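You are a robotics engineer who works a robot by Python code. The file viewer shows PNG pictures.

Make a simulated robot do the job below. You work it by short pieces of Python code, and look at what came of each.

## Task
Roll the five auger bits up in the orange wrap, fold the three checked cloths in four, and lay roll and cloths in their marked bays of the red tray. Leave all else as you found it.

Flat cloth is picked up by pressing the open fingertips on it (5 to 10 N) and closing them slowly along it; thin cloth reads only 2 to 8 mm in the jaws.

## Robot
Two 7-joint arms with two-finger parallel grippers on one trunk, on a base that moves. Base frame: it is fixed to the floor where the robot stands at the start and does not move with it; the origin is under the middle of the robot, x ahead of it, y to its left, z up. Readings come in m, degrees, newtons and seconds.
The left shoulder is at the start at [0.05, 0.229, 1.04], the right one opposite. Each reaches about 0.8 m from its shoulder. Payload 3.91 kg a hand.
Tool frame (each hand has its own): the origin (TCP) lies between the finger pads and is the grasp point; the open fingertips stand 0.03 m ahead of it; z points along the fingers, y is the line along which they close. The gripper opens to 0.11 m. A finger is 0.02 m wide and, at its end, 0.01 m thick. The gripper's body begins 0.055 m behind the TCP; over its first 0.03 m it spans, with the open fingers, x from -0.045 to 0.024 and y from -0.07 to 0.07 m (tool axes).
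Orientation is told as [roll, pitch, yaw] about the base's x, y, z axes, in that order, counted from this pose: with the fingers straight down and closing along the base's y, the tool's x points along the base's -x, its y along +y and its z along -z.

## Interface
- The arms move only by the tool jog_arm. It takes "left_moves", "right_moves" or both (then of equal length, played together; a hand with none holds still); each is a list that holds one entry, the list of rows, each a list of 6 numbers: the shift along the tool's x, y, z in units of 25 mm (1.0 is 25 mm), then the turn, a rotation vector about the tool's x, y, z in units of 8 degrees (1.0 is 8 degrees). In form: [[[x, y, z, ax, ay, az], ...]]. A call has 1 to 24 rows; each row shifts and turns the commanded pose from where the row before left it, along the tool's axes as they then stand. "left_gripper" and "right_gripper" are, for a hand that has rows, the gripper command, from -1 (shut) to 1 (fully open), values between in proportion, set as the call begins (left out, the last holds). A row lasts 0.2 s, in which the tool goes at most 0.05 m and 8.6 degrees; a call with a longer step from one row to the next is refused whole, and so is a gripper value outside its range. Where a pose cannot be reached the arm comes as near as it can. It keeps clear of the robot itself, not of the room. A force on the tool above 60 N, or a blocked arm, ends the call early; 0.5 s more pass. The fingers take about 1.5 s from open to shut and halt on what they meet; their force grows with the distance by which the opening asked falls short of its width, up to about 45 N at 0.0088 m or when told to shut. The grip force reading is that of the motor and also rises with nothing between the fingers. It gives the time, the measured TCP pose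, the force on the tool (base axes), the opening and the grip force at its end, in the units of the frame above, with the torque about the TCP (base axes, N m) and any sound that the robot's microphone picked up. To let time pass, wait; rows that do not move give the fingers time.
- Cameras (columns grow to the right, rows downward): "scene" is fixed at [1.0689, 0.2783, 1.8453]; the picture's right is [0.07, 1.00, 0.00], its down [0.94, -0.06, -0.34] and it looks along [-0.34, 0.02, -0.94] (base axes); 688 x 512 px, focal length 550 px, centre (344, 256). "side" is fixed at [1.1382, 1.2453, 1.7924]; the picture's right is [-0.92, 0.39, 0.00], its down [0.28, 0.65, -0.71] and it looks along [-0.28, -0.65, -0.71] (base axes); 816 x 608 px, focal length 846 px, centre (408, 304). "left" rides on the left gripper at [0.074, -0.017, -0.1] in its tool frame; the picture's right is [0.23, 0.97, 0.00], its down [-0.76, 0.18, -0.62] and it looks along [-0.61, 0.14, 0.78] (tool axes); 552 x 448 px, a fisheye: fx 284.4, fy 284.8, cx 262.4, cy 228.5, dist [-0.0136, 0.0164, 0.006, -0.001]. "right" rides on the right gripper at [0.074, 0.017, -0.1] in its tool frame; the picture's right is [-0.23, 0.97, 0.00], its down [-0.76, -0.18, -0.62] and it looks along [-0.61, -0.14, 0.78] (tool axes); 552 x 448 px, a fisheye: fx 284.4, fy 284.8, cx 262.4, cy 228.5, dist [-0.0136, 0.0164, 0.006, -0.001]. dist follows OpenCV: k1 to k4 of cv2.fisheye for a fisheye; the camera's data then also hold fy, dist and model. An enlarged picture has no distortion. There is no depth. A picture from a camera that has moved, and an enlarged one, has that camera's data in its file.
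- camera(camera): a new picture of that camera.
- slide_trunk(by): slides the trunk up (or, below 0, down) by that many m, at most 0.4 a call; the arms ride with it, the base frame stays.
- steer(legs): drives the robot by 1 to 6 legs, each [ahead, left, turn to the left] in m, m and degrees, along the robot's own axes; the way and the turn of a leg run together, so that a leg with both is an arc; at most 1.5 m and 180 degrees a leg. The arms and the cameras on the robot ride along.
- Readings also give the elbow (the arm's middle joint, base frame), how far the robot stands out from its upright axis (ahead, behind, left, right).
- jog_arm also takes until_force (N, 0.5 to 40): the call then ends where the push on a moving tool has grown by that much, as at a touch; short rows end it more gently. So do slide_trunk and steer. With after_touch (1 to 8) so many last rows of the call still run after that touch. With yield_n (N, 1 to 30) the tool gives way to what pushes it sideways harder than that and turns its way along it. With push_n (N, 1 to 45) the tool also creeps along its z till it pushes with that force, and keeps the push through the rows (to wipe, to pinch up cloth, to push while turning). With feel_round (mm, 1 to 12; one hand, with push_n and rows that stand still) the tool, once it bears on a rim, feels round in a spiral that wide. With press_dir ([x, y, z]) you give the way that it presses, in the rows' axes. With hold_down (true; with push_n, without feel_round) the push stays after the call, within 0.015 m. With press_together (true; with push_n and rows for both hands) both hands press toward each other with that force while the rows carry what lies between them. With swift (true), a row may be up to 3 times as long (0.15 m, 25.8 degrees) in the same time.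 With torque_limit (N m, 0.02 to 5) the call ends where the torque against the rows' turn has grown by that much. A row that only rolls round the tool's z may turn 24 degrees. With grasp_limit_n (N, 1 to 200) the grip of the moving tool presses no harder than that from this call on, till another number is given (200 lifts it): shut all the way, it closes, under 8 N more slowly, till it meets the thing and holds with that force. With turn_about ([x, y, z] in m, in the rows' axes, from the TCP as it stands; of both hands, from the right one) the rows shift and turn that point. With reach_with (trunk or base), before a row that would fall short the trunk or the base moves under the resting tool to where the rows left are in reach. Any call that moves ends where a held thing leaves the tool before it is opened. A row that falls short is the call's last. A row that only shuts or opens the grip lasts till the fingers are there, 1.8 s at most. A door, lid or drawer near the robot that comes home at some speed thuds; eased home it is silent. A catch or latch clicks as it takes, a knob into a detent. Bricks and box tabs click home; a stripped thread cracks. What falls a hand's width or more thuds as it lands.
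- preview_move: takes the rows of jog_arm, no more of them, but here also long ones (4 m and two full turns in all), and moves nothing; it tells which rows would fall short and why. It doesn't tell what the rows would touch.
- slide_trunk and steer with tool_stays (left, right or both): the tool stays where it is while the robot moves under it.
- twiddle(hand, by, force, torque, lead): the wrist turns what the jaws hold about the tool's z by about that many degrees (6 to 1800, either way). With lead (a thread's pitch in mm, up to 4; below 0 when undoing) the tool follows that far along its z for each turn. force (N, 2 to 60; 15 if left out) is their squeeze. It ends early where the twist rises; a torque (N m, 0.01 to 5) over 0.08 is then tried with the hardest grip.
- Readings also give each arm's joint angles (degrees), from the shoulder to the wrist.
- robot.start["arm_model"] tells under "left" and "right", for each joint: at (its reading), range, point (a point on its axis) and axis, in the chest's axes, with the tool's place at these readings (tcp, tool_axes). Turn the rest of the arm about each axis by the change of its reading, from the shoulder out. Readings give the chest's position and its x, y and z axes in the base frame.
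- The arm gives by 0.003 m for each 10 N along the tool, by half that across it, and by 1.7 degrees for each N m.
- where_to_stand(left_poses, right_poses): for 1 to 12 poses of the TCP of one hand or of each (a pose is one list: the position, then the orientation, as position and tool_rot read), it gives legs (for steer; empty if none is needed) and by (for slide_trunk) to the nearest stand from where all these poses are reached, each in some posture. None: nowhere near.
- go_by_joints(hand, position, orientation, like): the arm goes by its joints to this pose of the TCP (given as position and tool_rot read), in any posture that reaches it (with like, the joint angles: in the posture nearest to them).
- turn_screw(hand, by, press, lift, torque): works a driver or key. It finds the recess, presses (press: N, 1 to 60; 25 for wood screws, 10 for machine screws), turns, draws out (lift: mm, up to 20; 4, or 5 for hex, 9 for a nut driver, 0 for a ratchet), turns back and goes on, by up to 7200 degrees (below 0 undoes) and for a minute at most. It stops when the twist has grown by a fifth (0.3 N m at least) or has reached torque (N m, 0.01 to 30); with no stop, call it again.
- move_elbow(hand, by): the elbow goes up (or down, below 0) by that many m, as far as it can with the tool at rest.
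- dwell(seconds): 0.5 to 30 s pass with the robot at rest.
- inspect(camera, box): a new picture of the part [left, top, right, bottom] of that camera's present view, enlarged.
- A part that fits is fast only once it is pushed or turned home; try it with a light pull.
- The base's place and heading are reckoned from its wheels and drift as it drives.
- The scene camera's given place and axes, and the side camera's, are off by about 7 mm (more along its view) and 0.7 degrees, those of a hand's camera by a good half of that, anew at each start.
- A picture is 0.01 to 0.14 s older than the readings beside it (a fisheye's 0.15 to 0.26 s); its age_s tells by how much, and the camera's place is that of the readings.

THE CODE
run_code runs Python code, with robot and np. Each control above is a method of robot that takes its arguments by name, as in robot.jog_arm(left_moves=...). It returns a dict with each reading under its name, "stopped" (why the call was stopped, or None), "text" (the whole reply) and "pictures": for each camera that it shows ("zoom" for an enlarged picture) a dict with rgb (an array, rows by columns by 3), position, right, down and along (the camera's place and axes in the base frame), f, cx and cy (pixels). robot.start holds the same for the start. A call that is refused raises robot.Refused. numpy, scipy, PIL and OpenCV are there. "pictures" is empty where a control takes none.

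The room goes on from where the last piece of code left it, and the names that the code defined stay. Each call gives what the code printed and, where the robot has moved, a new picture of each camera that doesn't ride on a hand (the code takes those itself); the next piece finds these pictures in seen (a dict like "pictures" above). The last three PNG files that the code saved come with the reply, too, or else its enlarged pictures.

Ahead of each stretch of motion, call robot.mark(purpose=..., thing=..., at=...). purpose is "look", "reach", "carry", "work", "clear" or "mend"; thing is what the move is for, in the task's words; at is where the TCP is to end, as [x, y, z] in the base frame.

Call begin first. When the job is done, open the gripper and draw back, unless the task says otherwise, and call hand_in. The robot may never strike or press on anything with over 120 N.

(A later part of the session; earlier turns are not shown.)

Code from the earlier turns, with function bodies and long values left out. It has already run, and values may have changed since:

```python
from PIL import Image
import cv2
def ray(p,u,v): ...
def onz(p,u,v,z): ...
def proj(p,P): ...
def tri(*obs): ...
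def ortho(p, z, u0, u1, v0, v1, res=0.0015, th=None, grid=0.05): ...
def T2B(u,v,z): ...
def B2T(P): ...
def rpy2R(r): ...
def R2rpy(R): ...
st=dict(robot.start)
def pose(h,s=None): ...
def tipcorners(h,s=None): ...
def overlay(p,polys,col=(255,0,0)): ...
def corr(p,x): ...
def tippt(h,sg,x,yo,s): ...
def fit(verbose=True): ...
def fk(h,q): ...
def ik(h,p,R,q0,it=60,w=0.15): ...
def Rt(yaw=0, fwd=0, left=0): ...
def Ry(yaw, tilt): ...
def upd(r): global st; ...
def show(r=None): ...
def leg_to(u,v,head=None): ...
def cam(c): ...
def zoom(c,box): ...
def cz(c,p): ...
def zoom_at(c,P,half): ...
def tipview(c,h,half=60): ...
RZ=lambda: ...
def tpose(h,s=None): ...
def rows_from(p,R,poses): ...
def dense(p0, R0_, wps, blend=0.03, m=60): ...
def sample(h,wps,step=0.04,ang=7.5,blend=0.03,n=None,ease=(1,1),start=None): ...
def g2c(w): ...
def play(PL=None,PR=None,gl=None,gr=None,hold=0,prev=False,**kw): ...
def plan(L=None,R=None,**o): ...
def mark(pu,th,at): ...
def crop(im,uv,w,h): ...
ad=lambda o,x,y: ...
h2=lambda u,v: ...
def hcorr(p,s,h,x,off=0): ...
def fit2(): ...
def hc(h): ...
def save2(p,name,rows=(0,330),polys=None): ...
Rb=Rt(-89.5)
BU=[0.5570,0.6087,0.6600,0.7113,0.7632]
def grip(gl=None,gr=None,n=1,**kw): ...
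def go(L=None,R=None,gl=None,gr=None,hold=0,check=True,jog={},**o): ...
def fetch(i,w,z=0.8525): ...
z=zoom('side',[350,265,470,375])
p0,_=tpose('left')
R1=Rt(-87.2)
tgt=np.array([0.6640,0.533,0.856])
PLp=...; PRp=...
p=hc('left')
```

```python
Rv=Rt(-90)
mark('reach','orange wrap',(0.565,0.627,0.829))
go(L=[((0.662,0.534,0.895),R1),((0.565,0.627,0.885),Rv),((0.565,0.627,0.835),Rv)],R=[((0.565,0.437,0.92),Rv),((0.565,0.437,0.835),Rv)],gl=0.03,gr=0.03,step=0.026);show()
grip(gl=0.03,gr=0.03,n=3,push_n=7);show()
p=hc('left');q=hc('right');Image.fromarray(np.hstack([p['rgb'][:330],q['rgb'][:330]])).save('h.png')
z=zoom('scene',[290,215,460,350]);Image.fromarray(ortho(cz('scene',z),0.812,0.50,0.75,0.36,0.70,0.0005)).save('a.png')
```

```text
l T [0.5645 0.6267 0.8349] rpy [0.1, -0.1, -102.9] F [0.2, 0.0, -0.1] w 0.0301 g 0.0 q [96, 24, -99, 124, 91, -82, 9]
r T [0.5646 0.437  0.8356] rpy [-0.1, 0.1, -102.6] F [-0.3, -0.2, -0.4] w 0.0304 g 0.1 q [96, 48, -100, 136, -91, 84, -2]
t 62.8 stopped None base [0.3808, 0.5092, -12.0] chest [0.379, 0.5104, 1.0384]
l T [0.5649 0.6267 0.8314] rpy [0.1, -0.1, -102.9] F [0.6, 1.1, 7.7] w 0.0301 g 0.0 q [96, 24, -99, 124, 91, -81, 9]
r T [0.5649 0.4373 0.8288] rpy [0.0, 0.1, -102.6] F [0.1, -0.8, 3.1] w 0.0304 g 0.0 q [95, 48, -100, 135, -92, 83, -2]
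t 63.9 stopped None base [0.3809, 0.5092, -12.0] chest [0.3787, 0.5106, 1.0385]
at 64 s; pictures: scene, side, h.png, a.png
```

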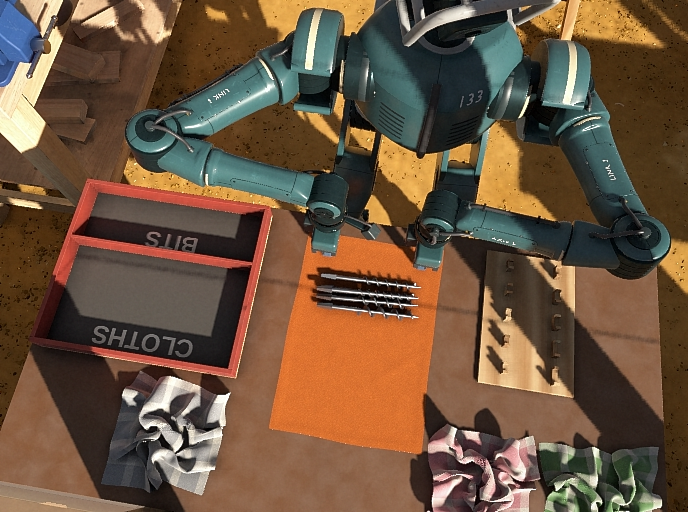

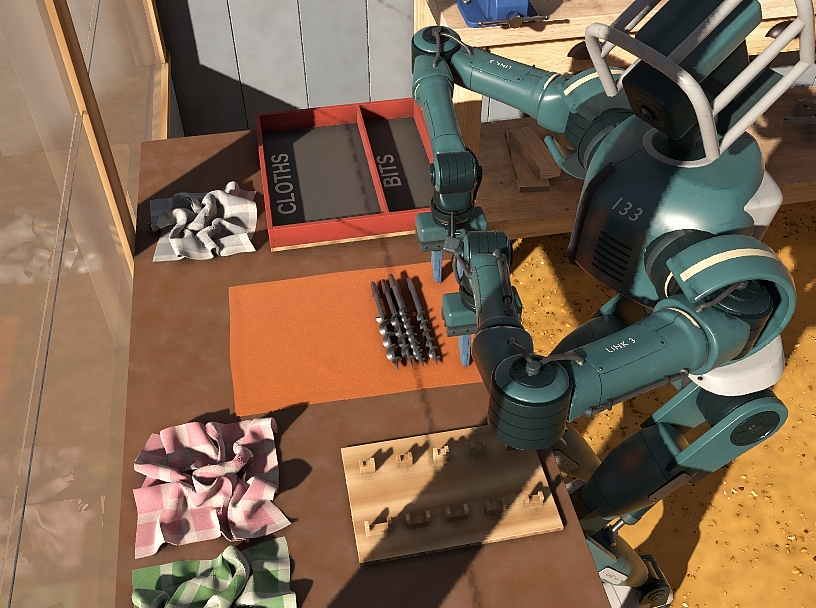

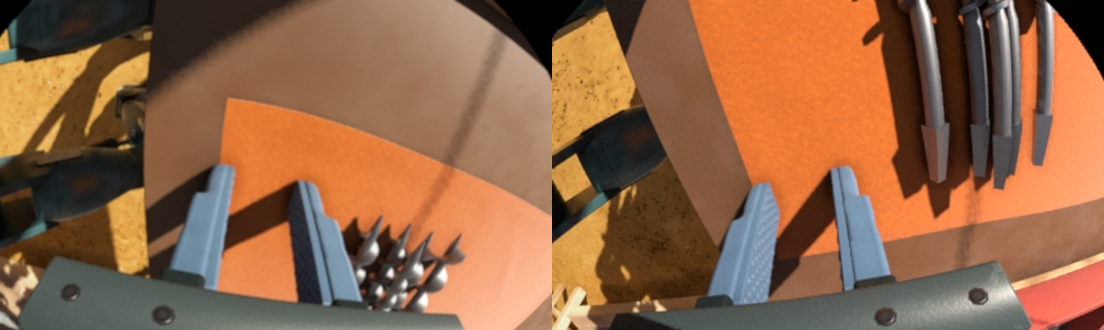

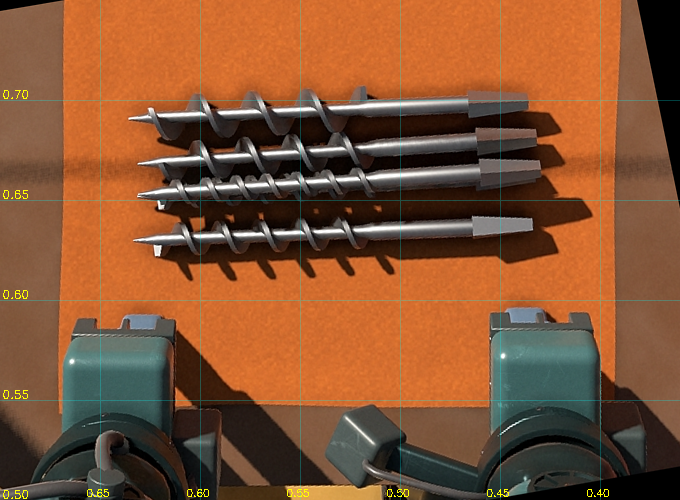

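```python
def hands(name='h.png',rows=330):
    p=hc('left');q=hc('right');Image.fromarray(cv2.resize(np.hstack([p['rgb'][:rows],q['rgb'][:rows]]),None,fx=1.2,fy=1.2,interpolation=cv2.INTER_CUBIC)).save(name);return p,q
grip(gl=0.03,gr=0.03,n=1,push_n=7) if abs(st['right_contact_force'][2])<5 else None
grip(gl=0,gr=0,n=4,push_n=7,grasp_limit_n=30);show()
p,q=hands()
```

```text
l T [0.5647 0.6263 0.8311] rpy [0.3, -0.4, -102.7] F [-0.2, -0.9, 6.8] w 0.0022 g 28.3 q [96, 24, -99, 124, 90, -81, 9]
r T [0.5657 0.4378 0.8288] rpy [0.1, -0.1, -103.0] F [1.1, -1.3, 7.2] w 0.002 g 28.2 q [95, 48, -100, 135, -92, 83, -2]
t 66.5 stopped None base [0.3808, 0.5092, -12.0] chest [0.3786, 0.5104, 1.0384]
at 67 s; pictures: scene, side, h.png
```

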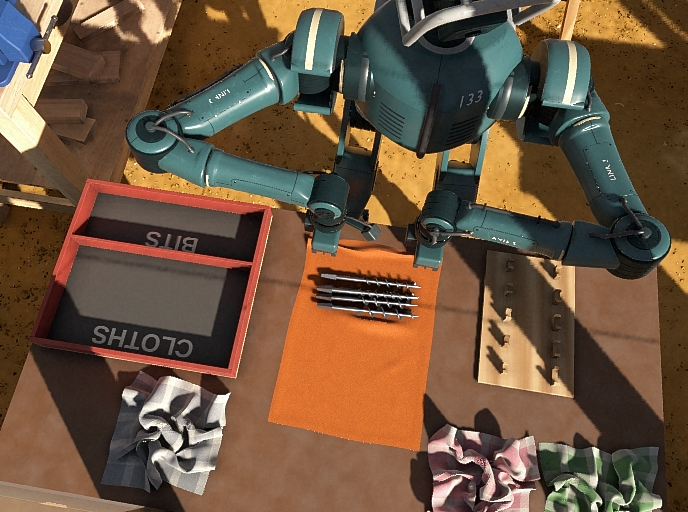

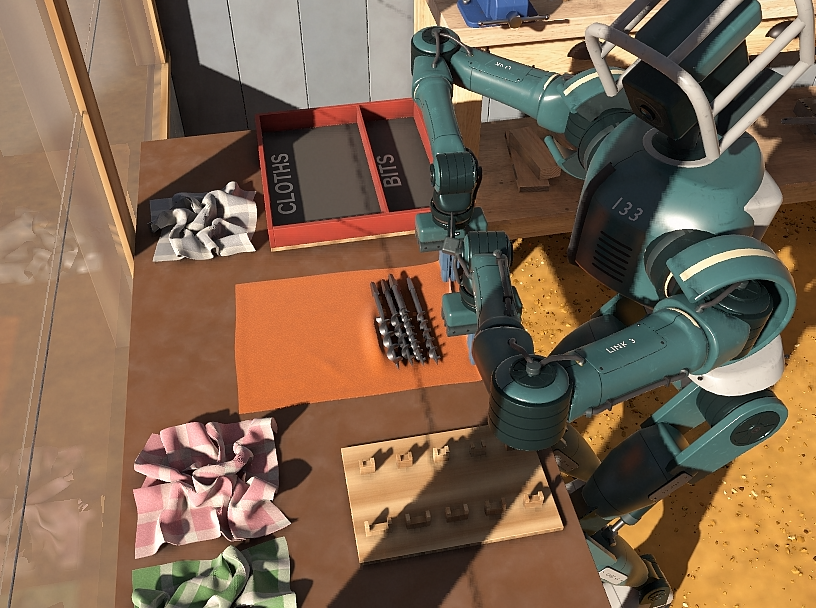

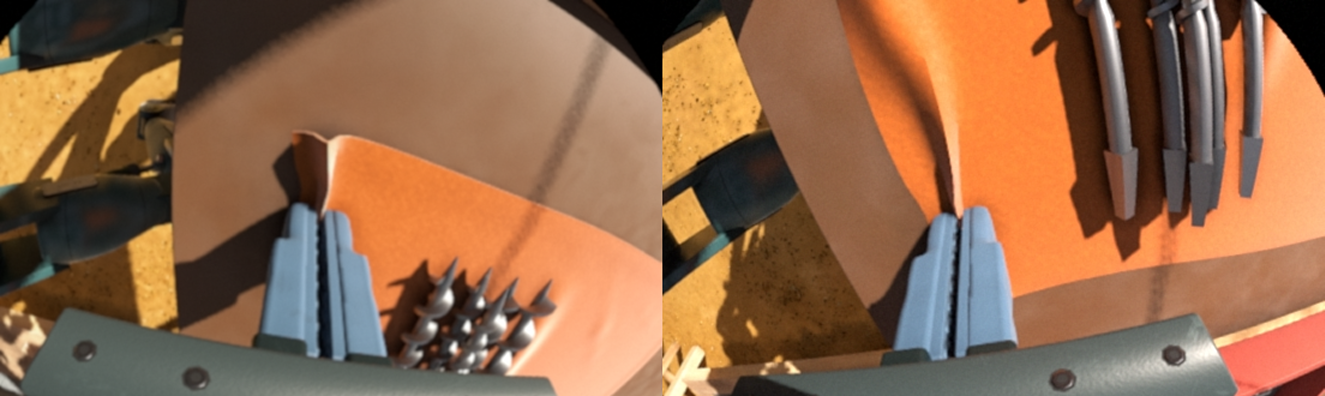

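```python
show()
z=zoom('scene',[250,215,470,465]);Image.fromarray(ortho(cz('scene',z),0.805,0.50,0.97,0.34,0.72,0.0006)).save('a.png')
z=zoom('side',[300,240,510,400]);Image.fromarray(z['rgb']).save('b.png')
```

```text
l T [0.5647 0.6263 0.8311] rpy [0.3, -0.4, -102.7] F [-0.2, -0.9, 6.8] w 0.0022 g 28.3 q [96, 24, -99, 124, 90, -81, 9]
r T [0.5657 0.4378 0.8288] rpy [0.1, -0.1, -103.0] F [1.1, -1.3, 7.2] w 0.002 g 28.2 q [95, 48, -100, 135, -92, 83, -2]
t 66.5 stopped None base [0.3808, 0.5092, -12.0] chest [0.3786, 0.5104, 1.0384]
at 67 s; pictures: a.png, b.png
```

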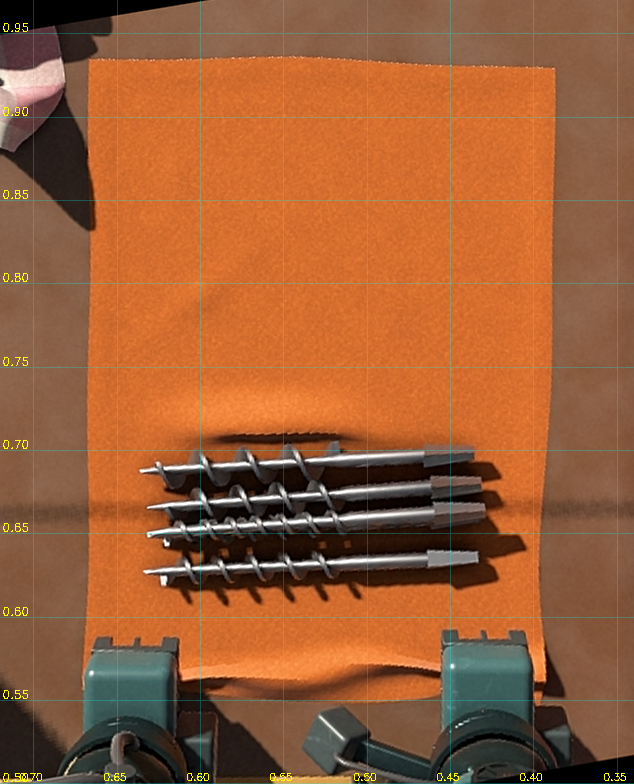

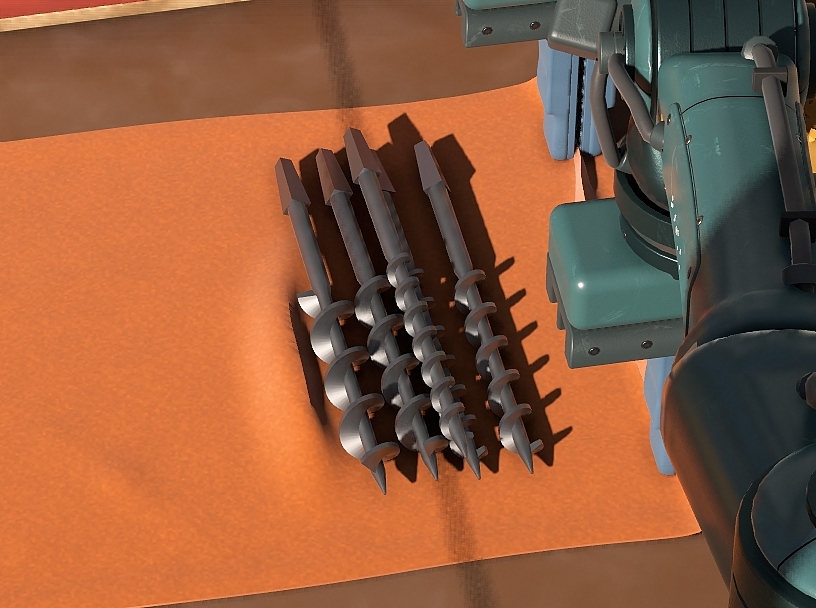

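```python
TL=0.028
def tp(u,v,z,R): return (np.array([u,v,z])-TL*R[:,2],R)
def flap(v): return [tp(0.575,v,0.822,Rt(-90,0)),tp(0.605,v,0.845,Rt(-90,-8)),tp(0.645,v,0.849,Rt(-90,-20)),tp(0.680,v,0.842,Rt(-90,-30))]
mark('work','orange wrap',flap(0.627)[-1][0])
go(L=flap(0.626),R=flap(0.438),step=0.014,blend=0.015,hold=2);show()
p,q=hands()
z=zoom('side',[300,240,510,400]);Image.fromarray(z['rgb']).save('b.png')
```

```text
l T [0.6941 0.6259 0.8628] rpy [-30.1, 0.4, -103.0] F [0.5, 0.3, -0.4] w 0.0022 g 28.2 q [90, 12, -92, 70, 116, -104, -31]
r T [0.6931 0.4376 0.8637] rpy [-30.0, 0.2, -102.7] F [-0.4, -0.6, -0.3] w 0.0019 g 27.0 q [92, 32, -95, 82, -64, 104, -36]
t 69.7 stopped None base [0.3808, 0.5092, -12.0] chest [0.379, 0.5104, 1.0384]
at 70 s; pictures: scene, side, h.png, b.png
```

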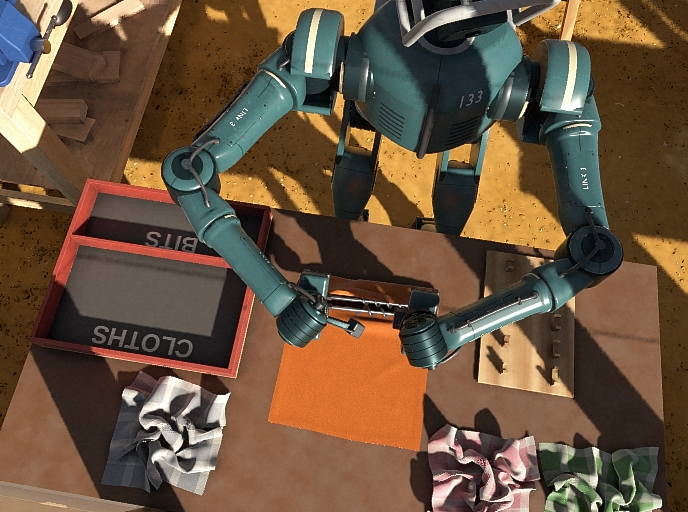

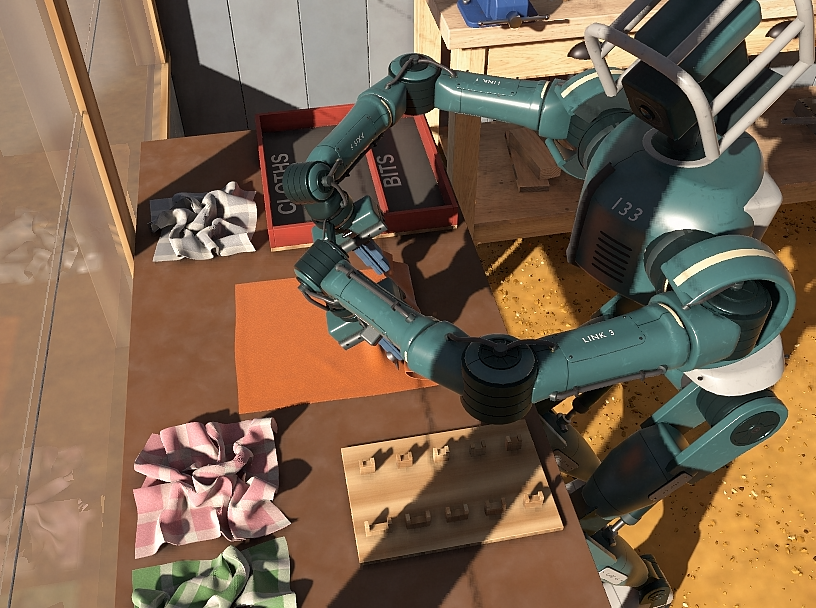

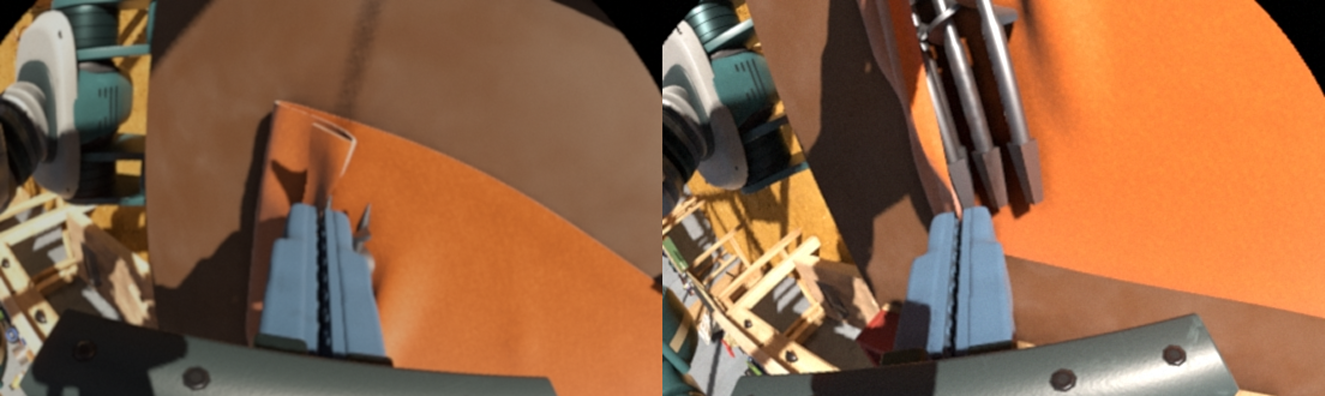

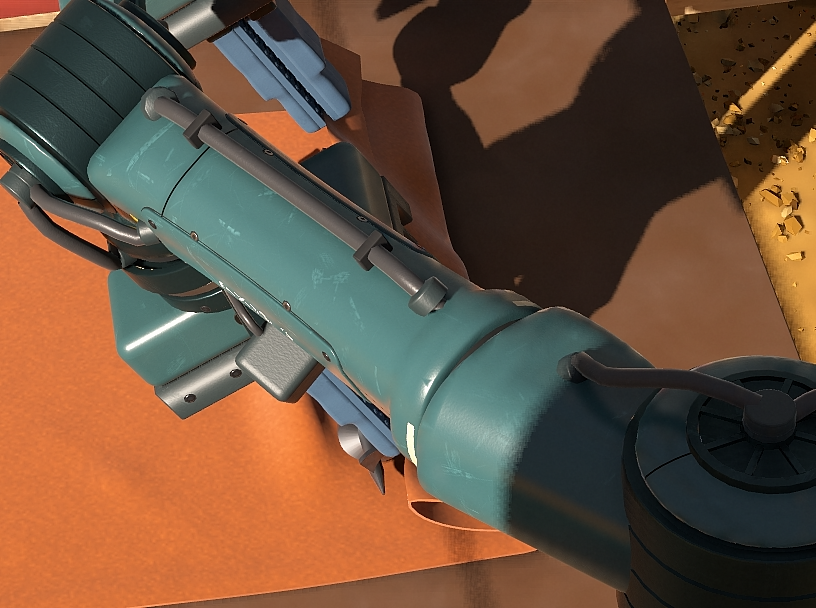

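```python
z=zoom('scene',[285,255,455,365]);Image.fromarray(ortho(cz('scene',z),0.815,0.58,0.76,0.36,0.70,0.0004)).save('a.png')
```

```text
at 70 s; pictures: a.png
```

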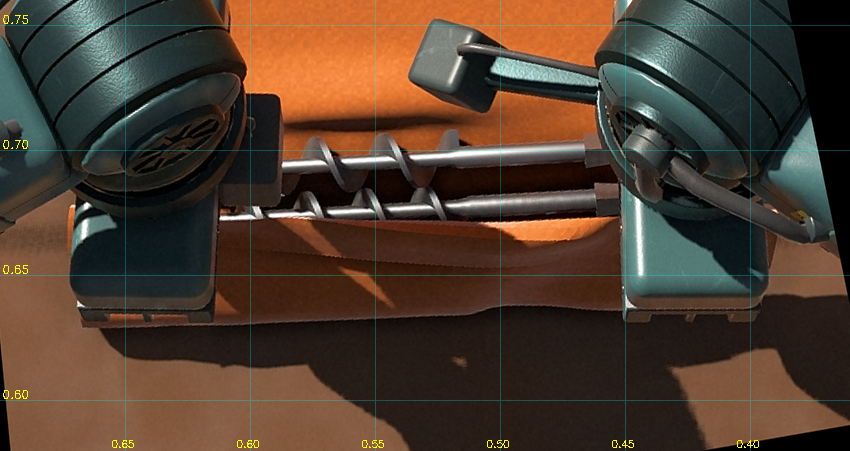

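```python
mark('work','orange wrap',tp(0.693,0.626,0.840,Rt(-90,-30))[0])
go(L=[tp(0.693,0.626,0.840,Rt(-90,-30))],R=[tp(0.695,0.438,0.840,Rt(-90,-30))],n=3)
mark('clear','orange wrap',tp(0.76,0.626,0.845,Rt(-90,0))[0])
grip(gl=0.03,gr=0.03)
Rf=Rt(-180,25)
def away(v,v2): return [tp(0.72,v,0.843,Rt(-90,-15)),tp(0.755,v,0.840,Rt(-90,0)),tp(0.84,(v+v2)/2,0.875,Rt(-135,12)),tp(0.92,v2,0.85,Rf)]
mark('reach','orange wrap',tp(0.92,0.638,0.85,Rf)[0])
go(L=away(0.626,0.638),R=away(0.438,0.416),step=0.02,blend=0.02);show()
p,q=hands()
z=zoom('scene',[265,255,455,465]);Image.fromarray(ortho(cz('scene',z),0.815,0.58,0.97,0.36,0.72,0.0006)).save('a.png')
z=zoom('side',[300,240,510,400]);Image.fromarray(z['rgb']).save('b.png')
```

```text
l T [0.9089 0.637  0.8758] rpy [-0.2, 24.8, 166.8] F [0.1, -0.5, -0.3] w 0.0303 g 0.1 q [96, 8, -100, 57, 81, -69, -129]
r T [0.9084 0.416  0.8754] rpy [0.2, 25.2, 167.3] F [0.2, -0.6, -0.2] w 0.0299 g 0.0 q [95, 28, -97, 70, -102, 69, 46]
t 75.6 stopped None base [0.3808, 0.5092, -12.0] chest [0.3788, 0.5105, 1.0373]
at 76 s; pictures: scene, side, h.png, a.png, b.png
```

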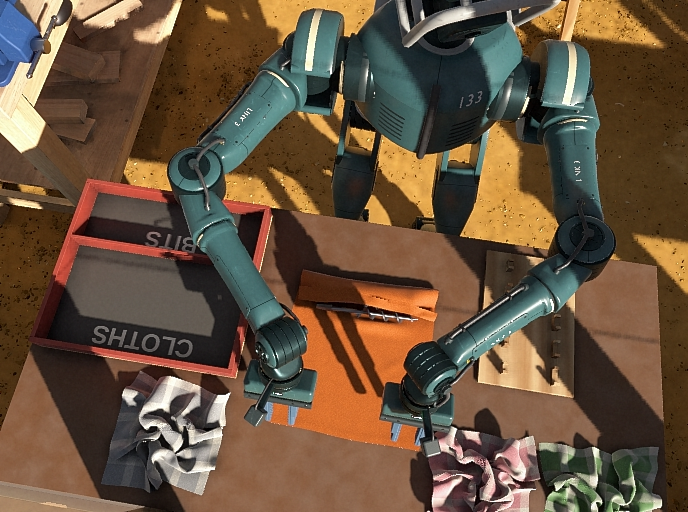

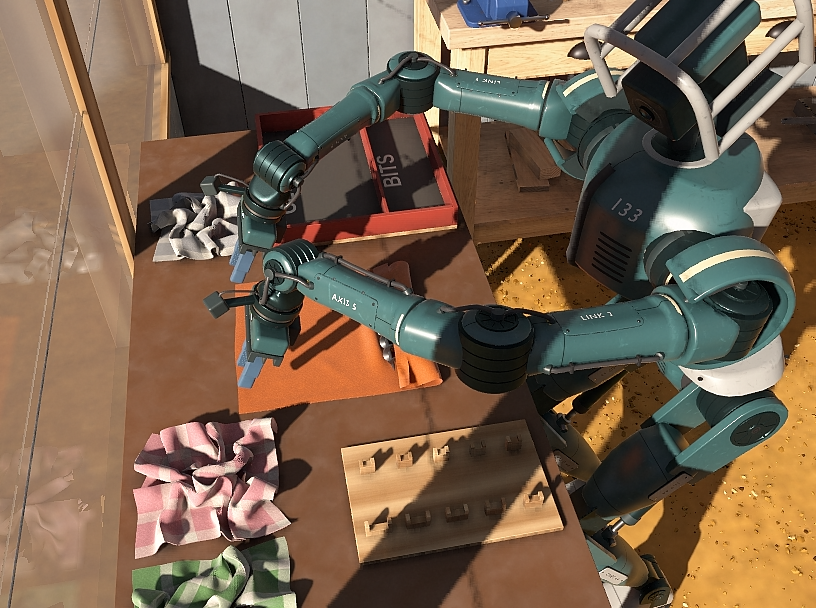

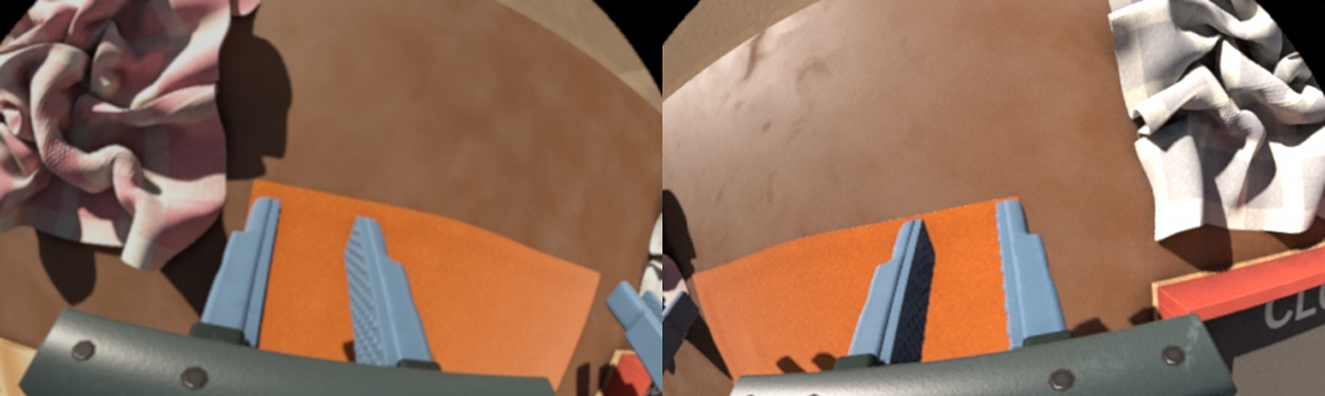

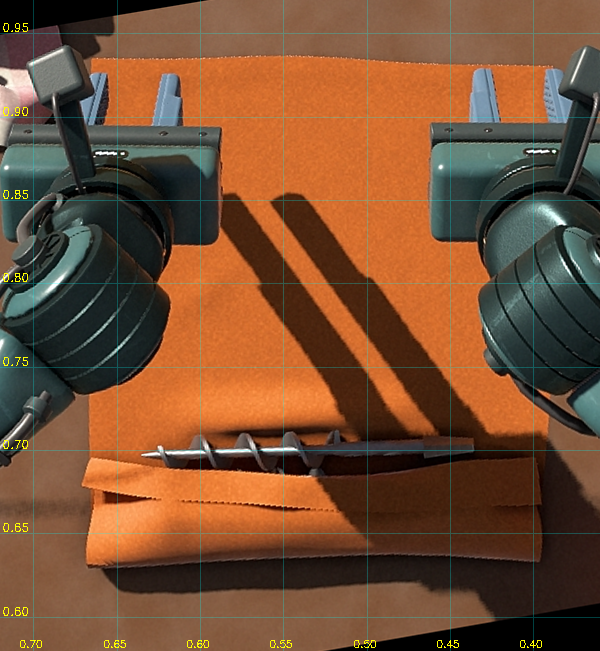

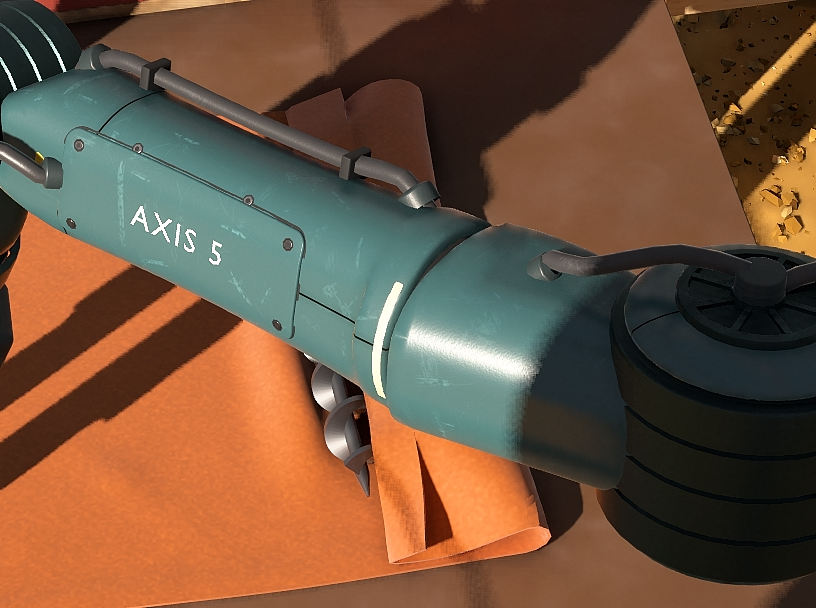

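```python
def pdir(R): return [float(x) for x in R.T@np.array([0,0,-1.])]
def press(gl,gr,R,F=7,tries=3):
    for k in range(tries):
        grip(gl=gl,gr=gr,n=3 if k==0 else 1,push_n=F,press_dir=pdir(R))
        if all(st[h+'_contact_force'][2]>F-2.5 for h,g in(('left',gl),('right',gr)) if g is not None): break
go(L=[tp(0.922,0.638,0.811,Rf)],R=[tp(0.918,0.416,0.809,Rf)],step=0.015)
press(0.03,0.03,Rf);show()
mark('work','orange wrap',tpose('left')[0]-[0,0.012,0])
pl,Rl=tpose('left');pr,Rr=tpose('right')
go(L=[(pl-[0,0.012,0],Rl)],R=[(pr+[0,0.012,0],Rr)],gl=0,gr=0,n=5,ease=(1,0),jog=dict(push_n=7,press_dir=pdir(Rf),grasp_limit_n=30));show()
p,q=hands()
```

```text
l T [0.9102 0.638  0.8318] rpy [0.1, 25.7, 167.3] F [-0.1, 0.1, 7.7] w 0.0303 g 0.0 q [92, 8, -101, 57, 77, -65, -127]
r T [0.9053 0.4165 0.8284] rpy [0.2, 25.4, 167.5] F [-0.3, 0.0, 6.0] w 0.0299 g 0.2 q [91, 29, -100, 71, -105, 64, 49]
t 78.3 stopped None base [0.3809, 0.5092, -12.0] chest [0.378, 0.5106, 1.0384]
l T [0.9097 0.6267 0.832 ] rpy [0.2, 25.6, 167.5] F [-0.1, 1.2, 6.3] w 0.007 g 26.9 q [91, 6, -101, 55, 77, -65, -127]
r T [0.906  0.4272 0.8282] rpy [0.1, 25.6, 167.1] F [-0.2, -2.3, 7.2] w 0.0019 g 45.3 q [91, 27, -99, 70, -106, 64, 50]
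t 79.7 stopped None base [0.3808, 0.5092, -12.0] chest [0.3778, 0.5106, 1.0383]
at 80 s; pictures: scene, side, h.png
```

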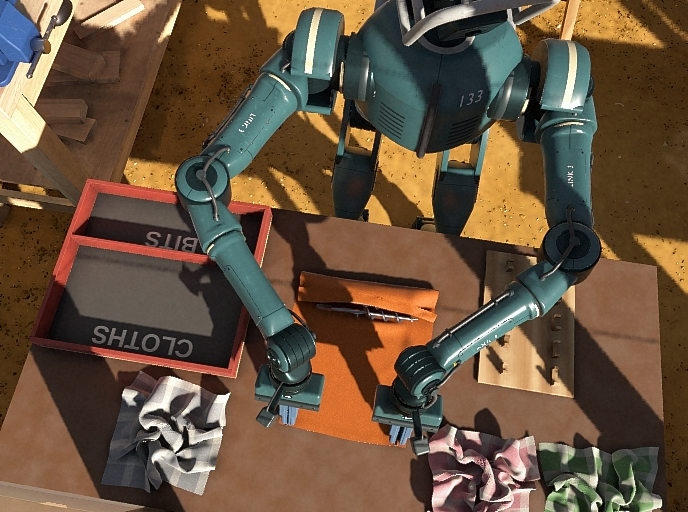

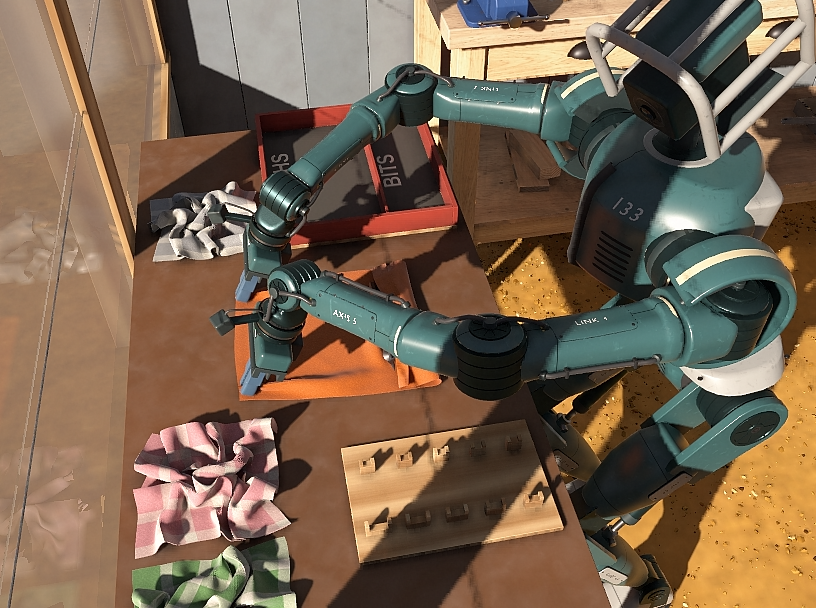

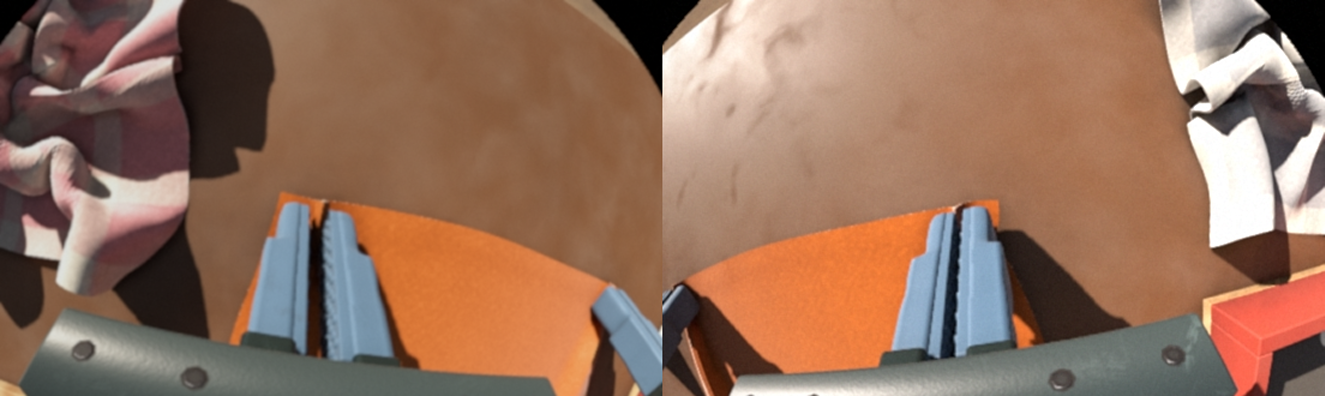

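```python
def inv(v,L):
    W=[];r=0.0135
    for ph,k,t in[(12,0.975,25),(35,0.96,20),(60,0.96,10),(90,0.97,0),(115,0.98,-5),(140,0.99,-5),(160,1.0,-5),(178,1.0,-5)]:
        f=np.radians(ph);l=(L-r*f)*k
        W.append(tp(0.70+r*np.sin(f)+l*np.cos(f),v,0.8135-r*np.cos(f)+l*np.sin(f),Rt(-180,t)))
    return W
WL,WR=inv(0.628,0.215),inv(0.428,0.211)
PL,PR=plan(WL,WR,step=0.032,blend=0.04);print(len(PL),WL[-1][0],play(PL,PR,prev=True)['text'])
mark('work','orange wrap',WL[-1][0])
go(WL,WR,step=0.032,blend=0.04);show()
p,q=hands()
z=zoom('scene',[275,205,465,345]);Image.fromarray(ortho(cz('scene',z),0.815,0.48,0.76,0.36,0.72,0.0005)).save('a.png')
z=zoom('side',[330,230,540,390]);Image.fromarray(z['rgb']).save('b.png')
```

```text
20 [0.53   0.628  0.8609] every row is in reach
l T [0.5309 0.6279 0.859 ] rpy [0.1, -5.6, 167.2] F [0.7, -0.9, 0.0] w 0.007 g 27.1 q [98, 24, -95, 127, 100, -83, -79]
r T [0.5341 0.4273 0.8597] rpy [-0.5, -5.5, 167.6] F [-0.7, -0.2, 0.1] w 0.002 g 27.1 q [98, 52, -96, 139, -81, 86, 87]
t 84.1 stopped None base [0.3808, 0.5092, -12.0] chest [0.379, 0.5105, 1.0376]
at 84 s; pictures: scene, side, h.png, a.png, b.png
```

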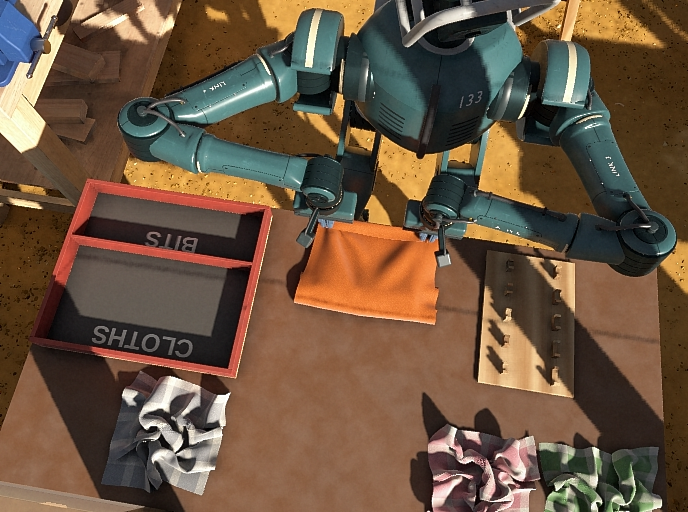

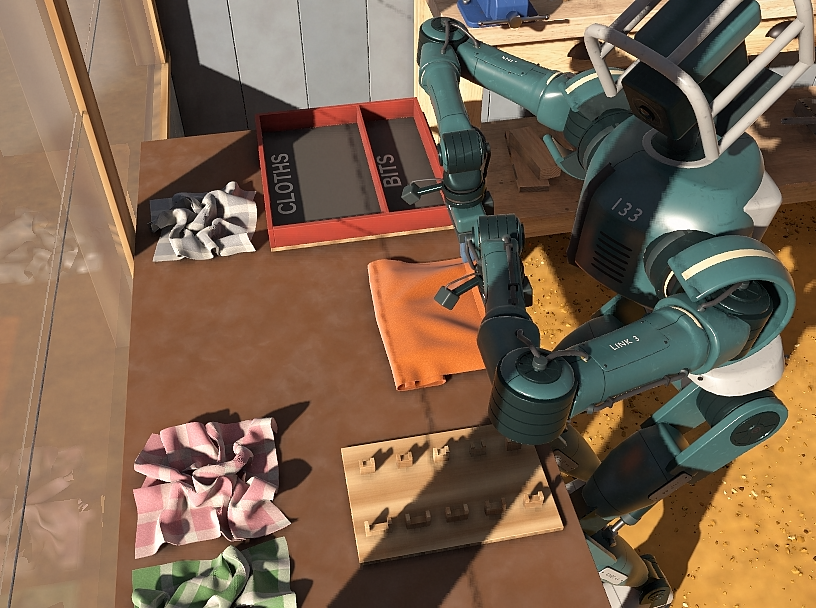

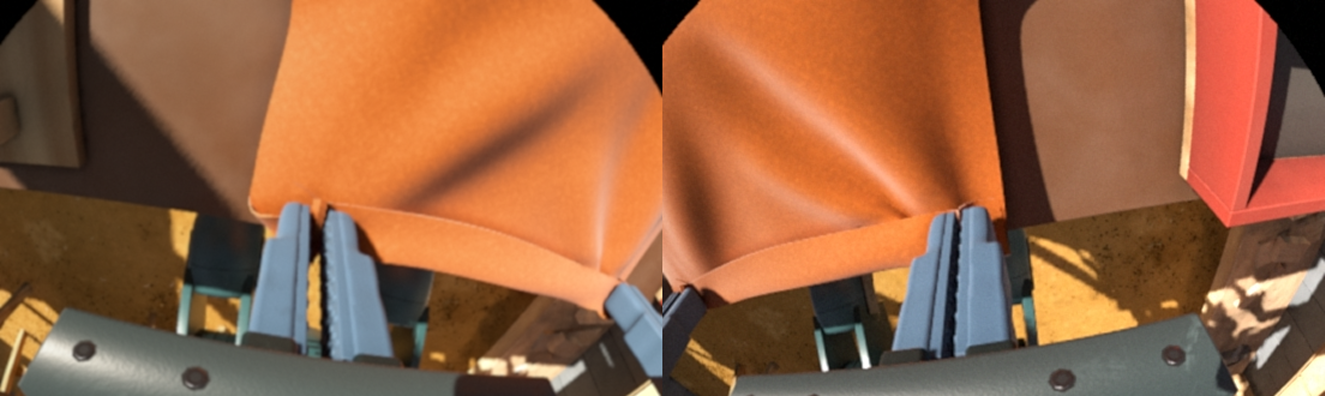

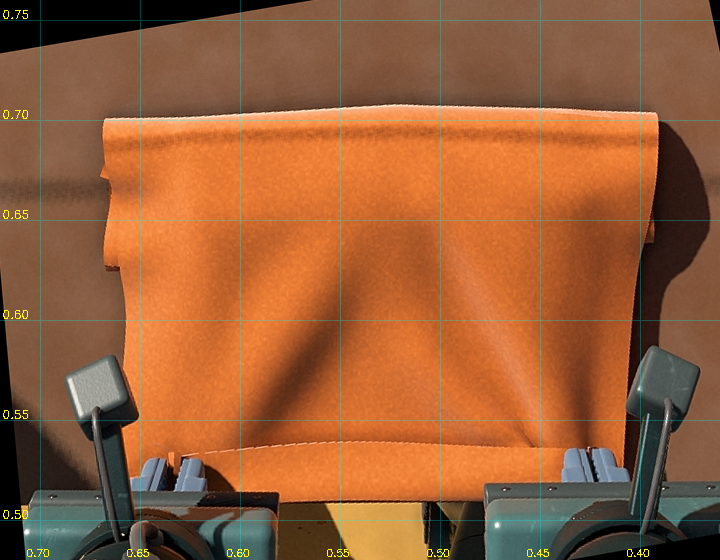

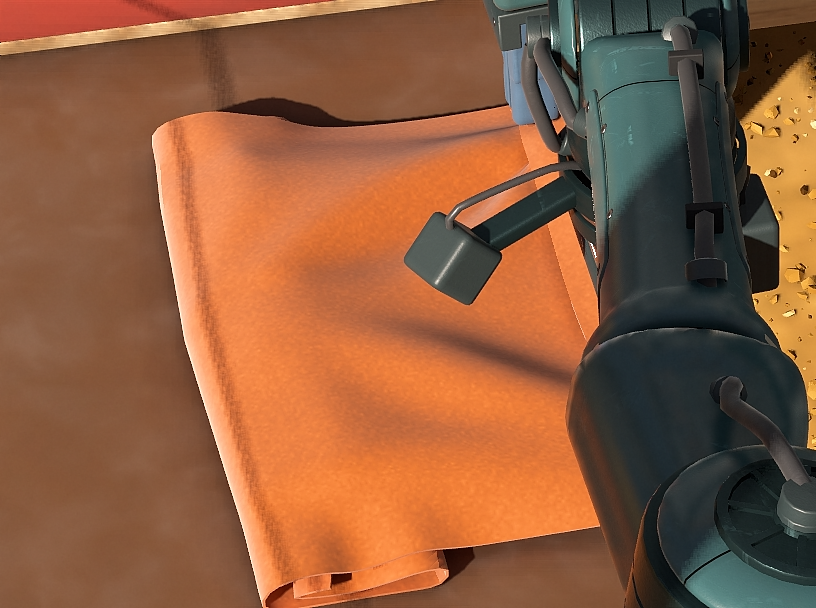

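```python
Re=Rt(-180,-5)
go(L=[tp(0.528,0.628,0.810,Re)],R=[tp(0.532,0.427,0.808,Re)],n=3)
mark('clear','orange wrap',(0.53,0.63,0.9))
go(L=[tp(0.528,0.636,0.811,Re)],R=[tp(0.532,0.419,0.809,Re)],gl=0.026,gr=0.026,n=2,hold=1)
mark('reach','roll',(0.667,0.552,0.90))
go(L=[tp(0.53,0.64,0.865,Re),tp(0.66,0.80,0.92,Rt(-180,10)),tp(0.83,0.86,0.92,Rt(-180,20))],R=[tp(0.532,0.42,0.865,Re),tp(0.60,0.46,0.895,Rt(-140,0)),tp(0.667,0.552,0.885,Rt(-89,0))],gl=0.03,gr=0.105,step=0.035,blend=0.03);show()
p,q=hands()
z=zoom('scene',[275,205,465,345]);Image.fromarray(ortho(cz('scene',z),0.815,0.48,0.76,0.36,0.72,0.0005)).save('a.png')
z=zoom('side',[330,230,540,390]);Image.fromarray(z['rgb']).save('b.png')
```

```text
l T [0.821  0.8594 0.947 ] rpy [-0.1, 20.1, 167.0] F [0.0, -0.4, 0.0] w 0.0299 g 0.0 q [102, 48, -92, 89, 85, -82, -140]
r T [0.6668 0.5524 0.9129] rpy [0.1, -0.2, -101.7] F [0.1, -0.1, -0.9] w 0.1047 g 0.1 q [98, 22, -88, 102, -81, 94, -9]
t 89.4 stopped None base [0.3808, 0.5092, -12.0] chest [0.3788, 0.5105, 1.0367]
at 89 s; pictures: scene, side, h.png, a.png, b.png
```

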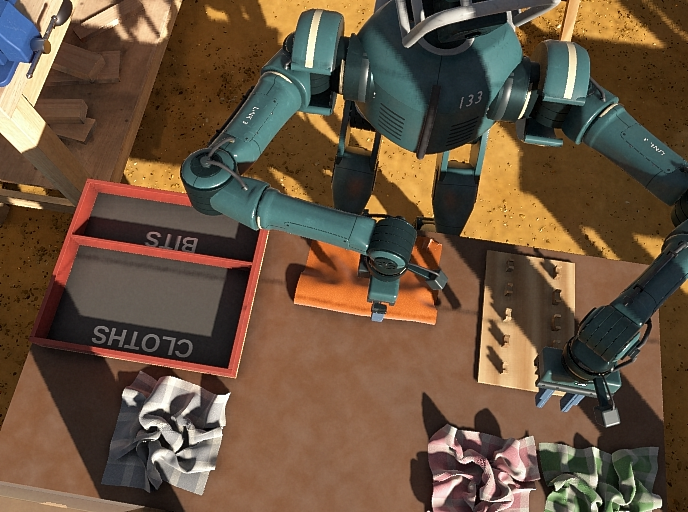

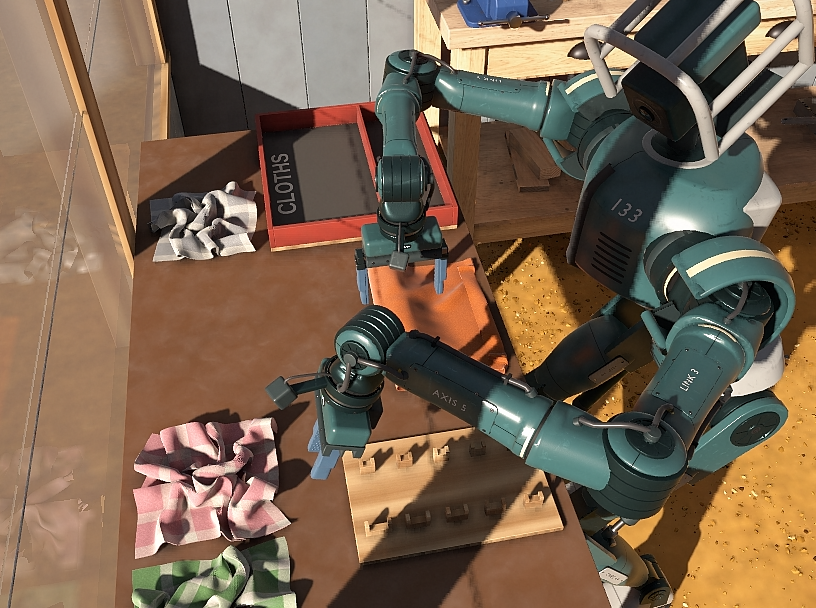

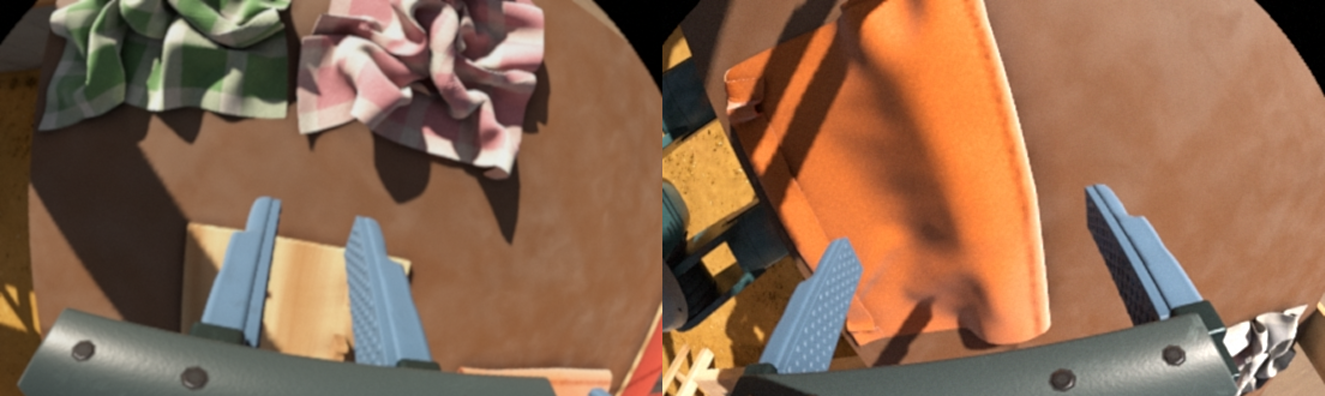

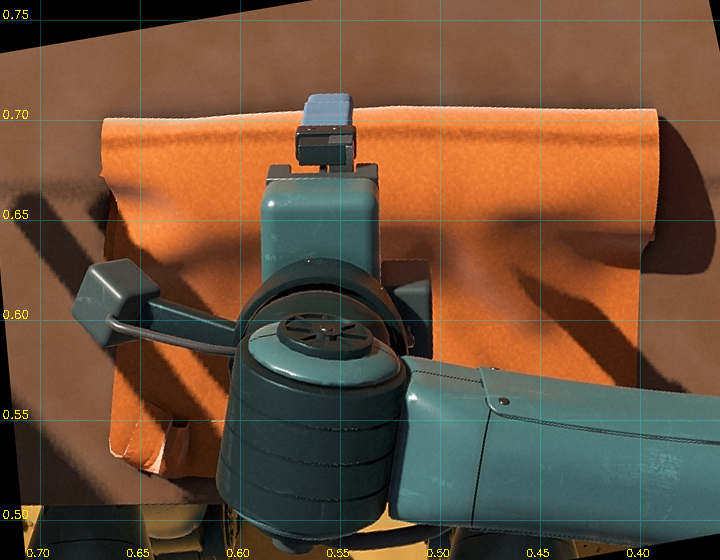

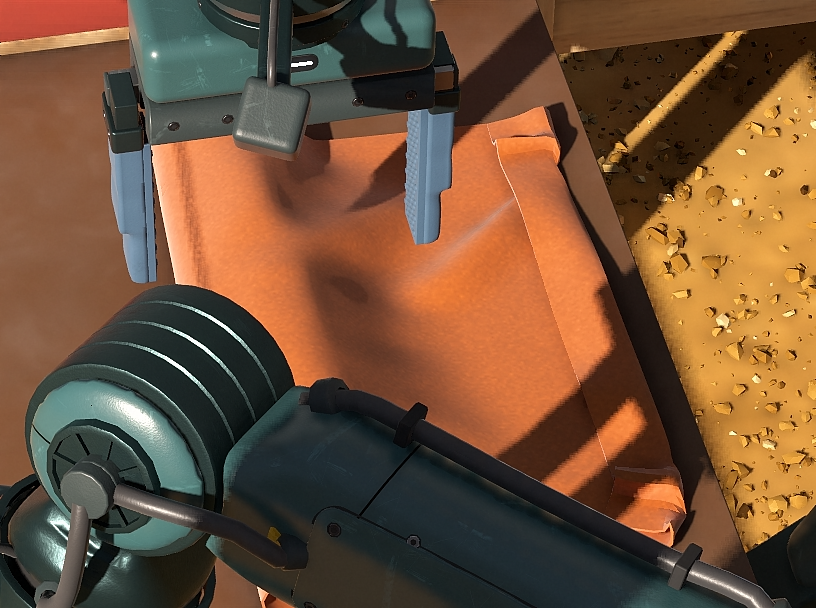

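```python
Rr=Rt(-89)
mark('reach','roll',(0.667,0.555,0.8315))
go(R=[((0.667,0.555,0.85),Rr),((0.667,0.555,0.832),Rr)],step=0.02,blend=0.005);show()
grip(gr=0,n=8,grasp_limit_n=20);show()
p=hc('right');save2(p,'h.png')
z=zoom('scene',[275,205,465,345]);Image.fromarray(ortho(cz('scene',z),0.825,0.48,0.76,0.36,0.72,0.0005)).save('a.png')
z=zoom('side',[330,230,540,390]);Image.fromarray(z['rgb']).save('b.png')
```

```text
l T [0.8203 0.8592 0.9473] rpy [-0.2, 20.2, 167.1] F [0.1, -0.4, -0.1] w 0.0299 g 0.0 q [102, 48, -92, 89, 85, -82, -140]
r T [0.6673 0.5549 0.8318] rpy [0.1, -0.1, -101.8] F [-0.4, -0.1, -0.2] w 0.1047 g 0.0 q [92, 22, -95, 103, -90, 86, -9]
t 90.9 stopped None base [0.3808, 0.5092, -12.0] chest [0.3788, 0.5104, 1.0363]
l T [0.8202 0.8592 0.9472] rpy [-0.2, 20.2, 167.1] F [-0.1, -0.5, 0.0] w 0.0299 g 0.1 q [102, 48, -92, 89, 85, -82, -140]
r T [0.6671 0.5543 0.8325] rpy [-0.1, 0.0, -101.7] F [0.0, 0.5, 2.4] w 0.0734 g 17.6 q [92, 22, -94, 103, -89, 86, -9]
t 94.4 stopped None base [0.3808, 0.5092, -12.0] chest [0.3786, 0.5104, 1.0363]
at 94 s; pictures: scene, side, h.png, a.png, b.png
```

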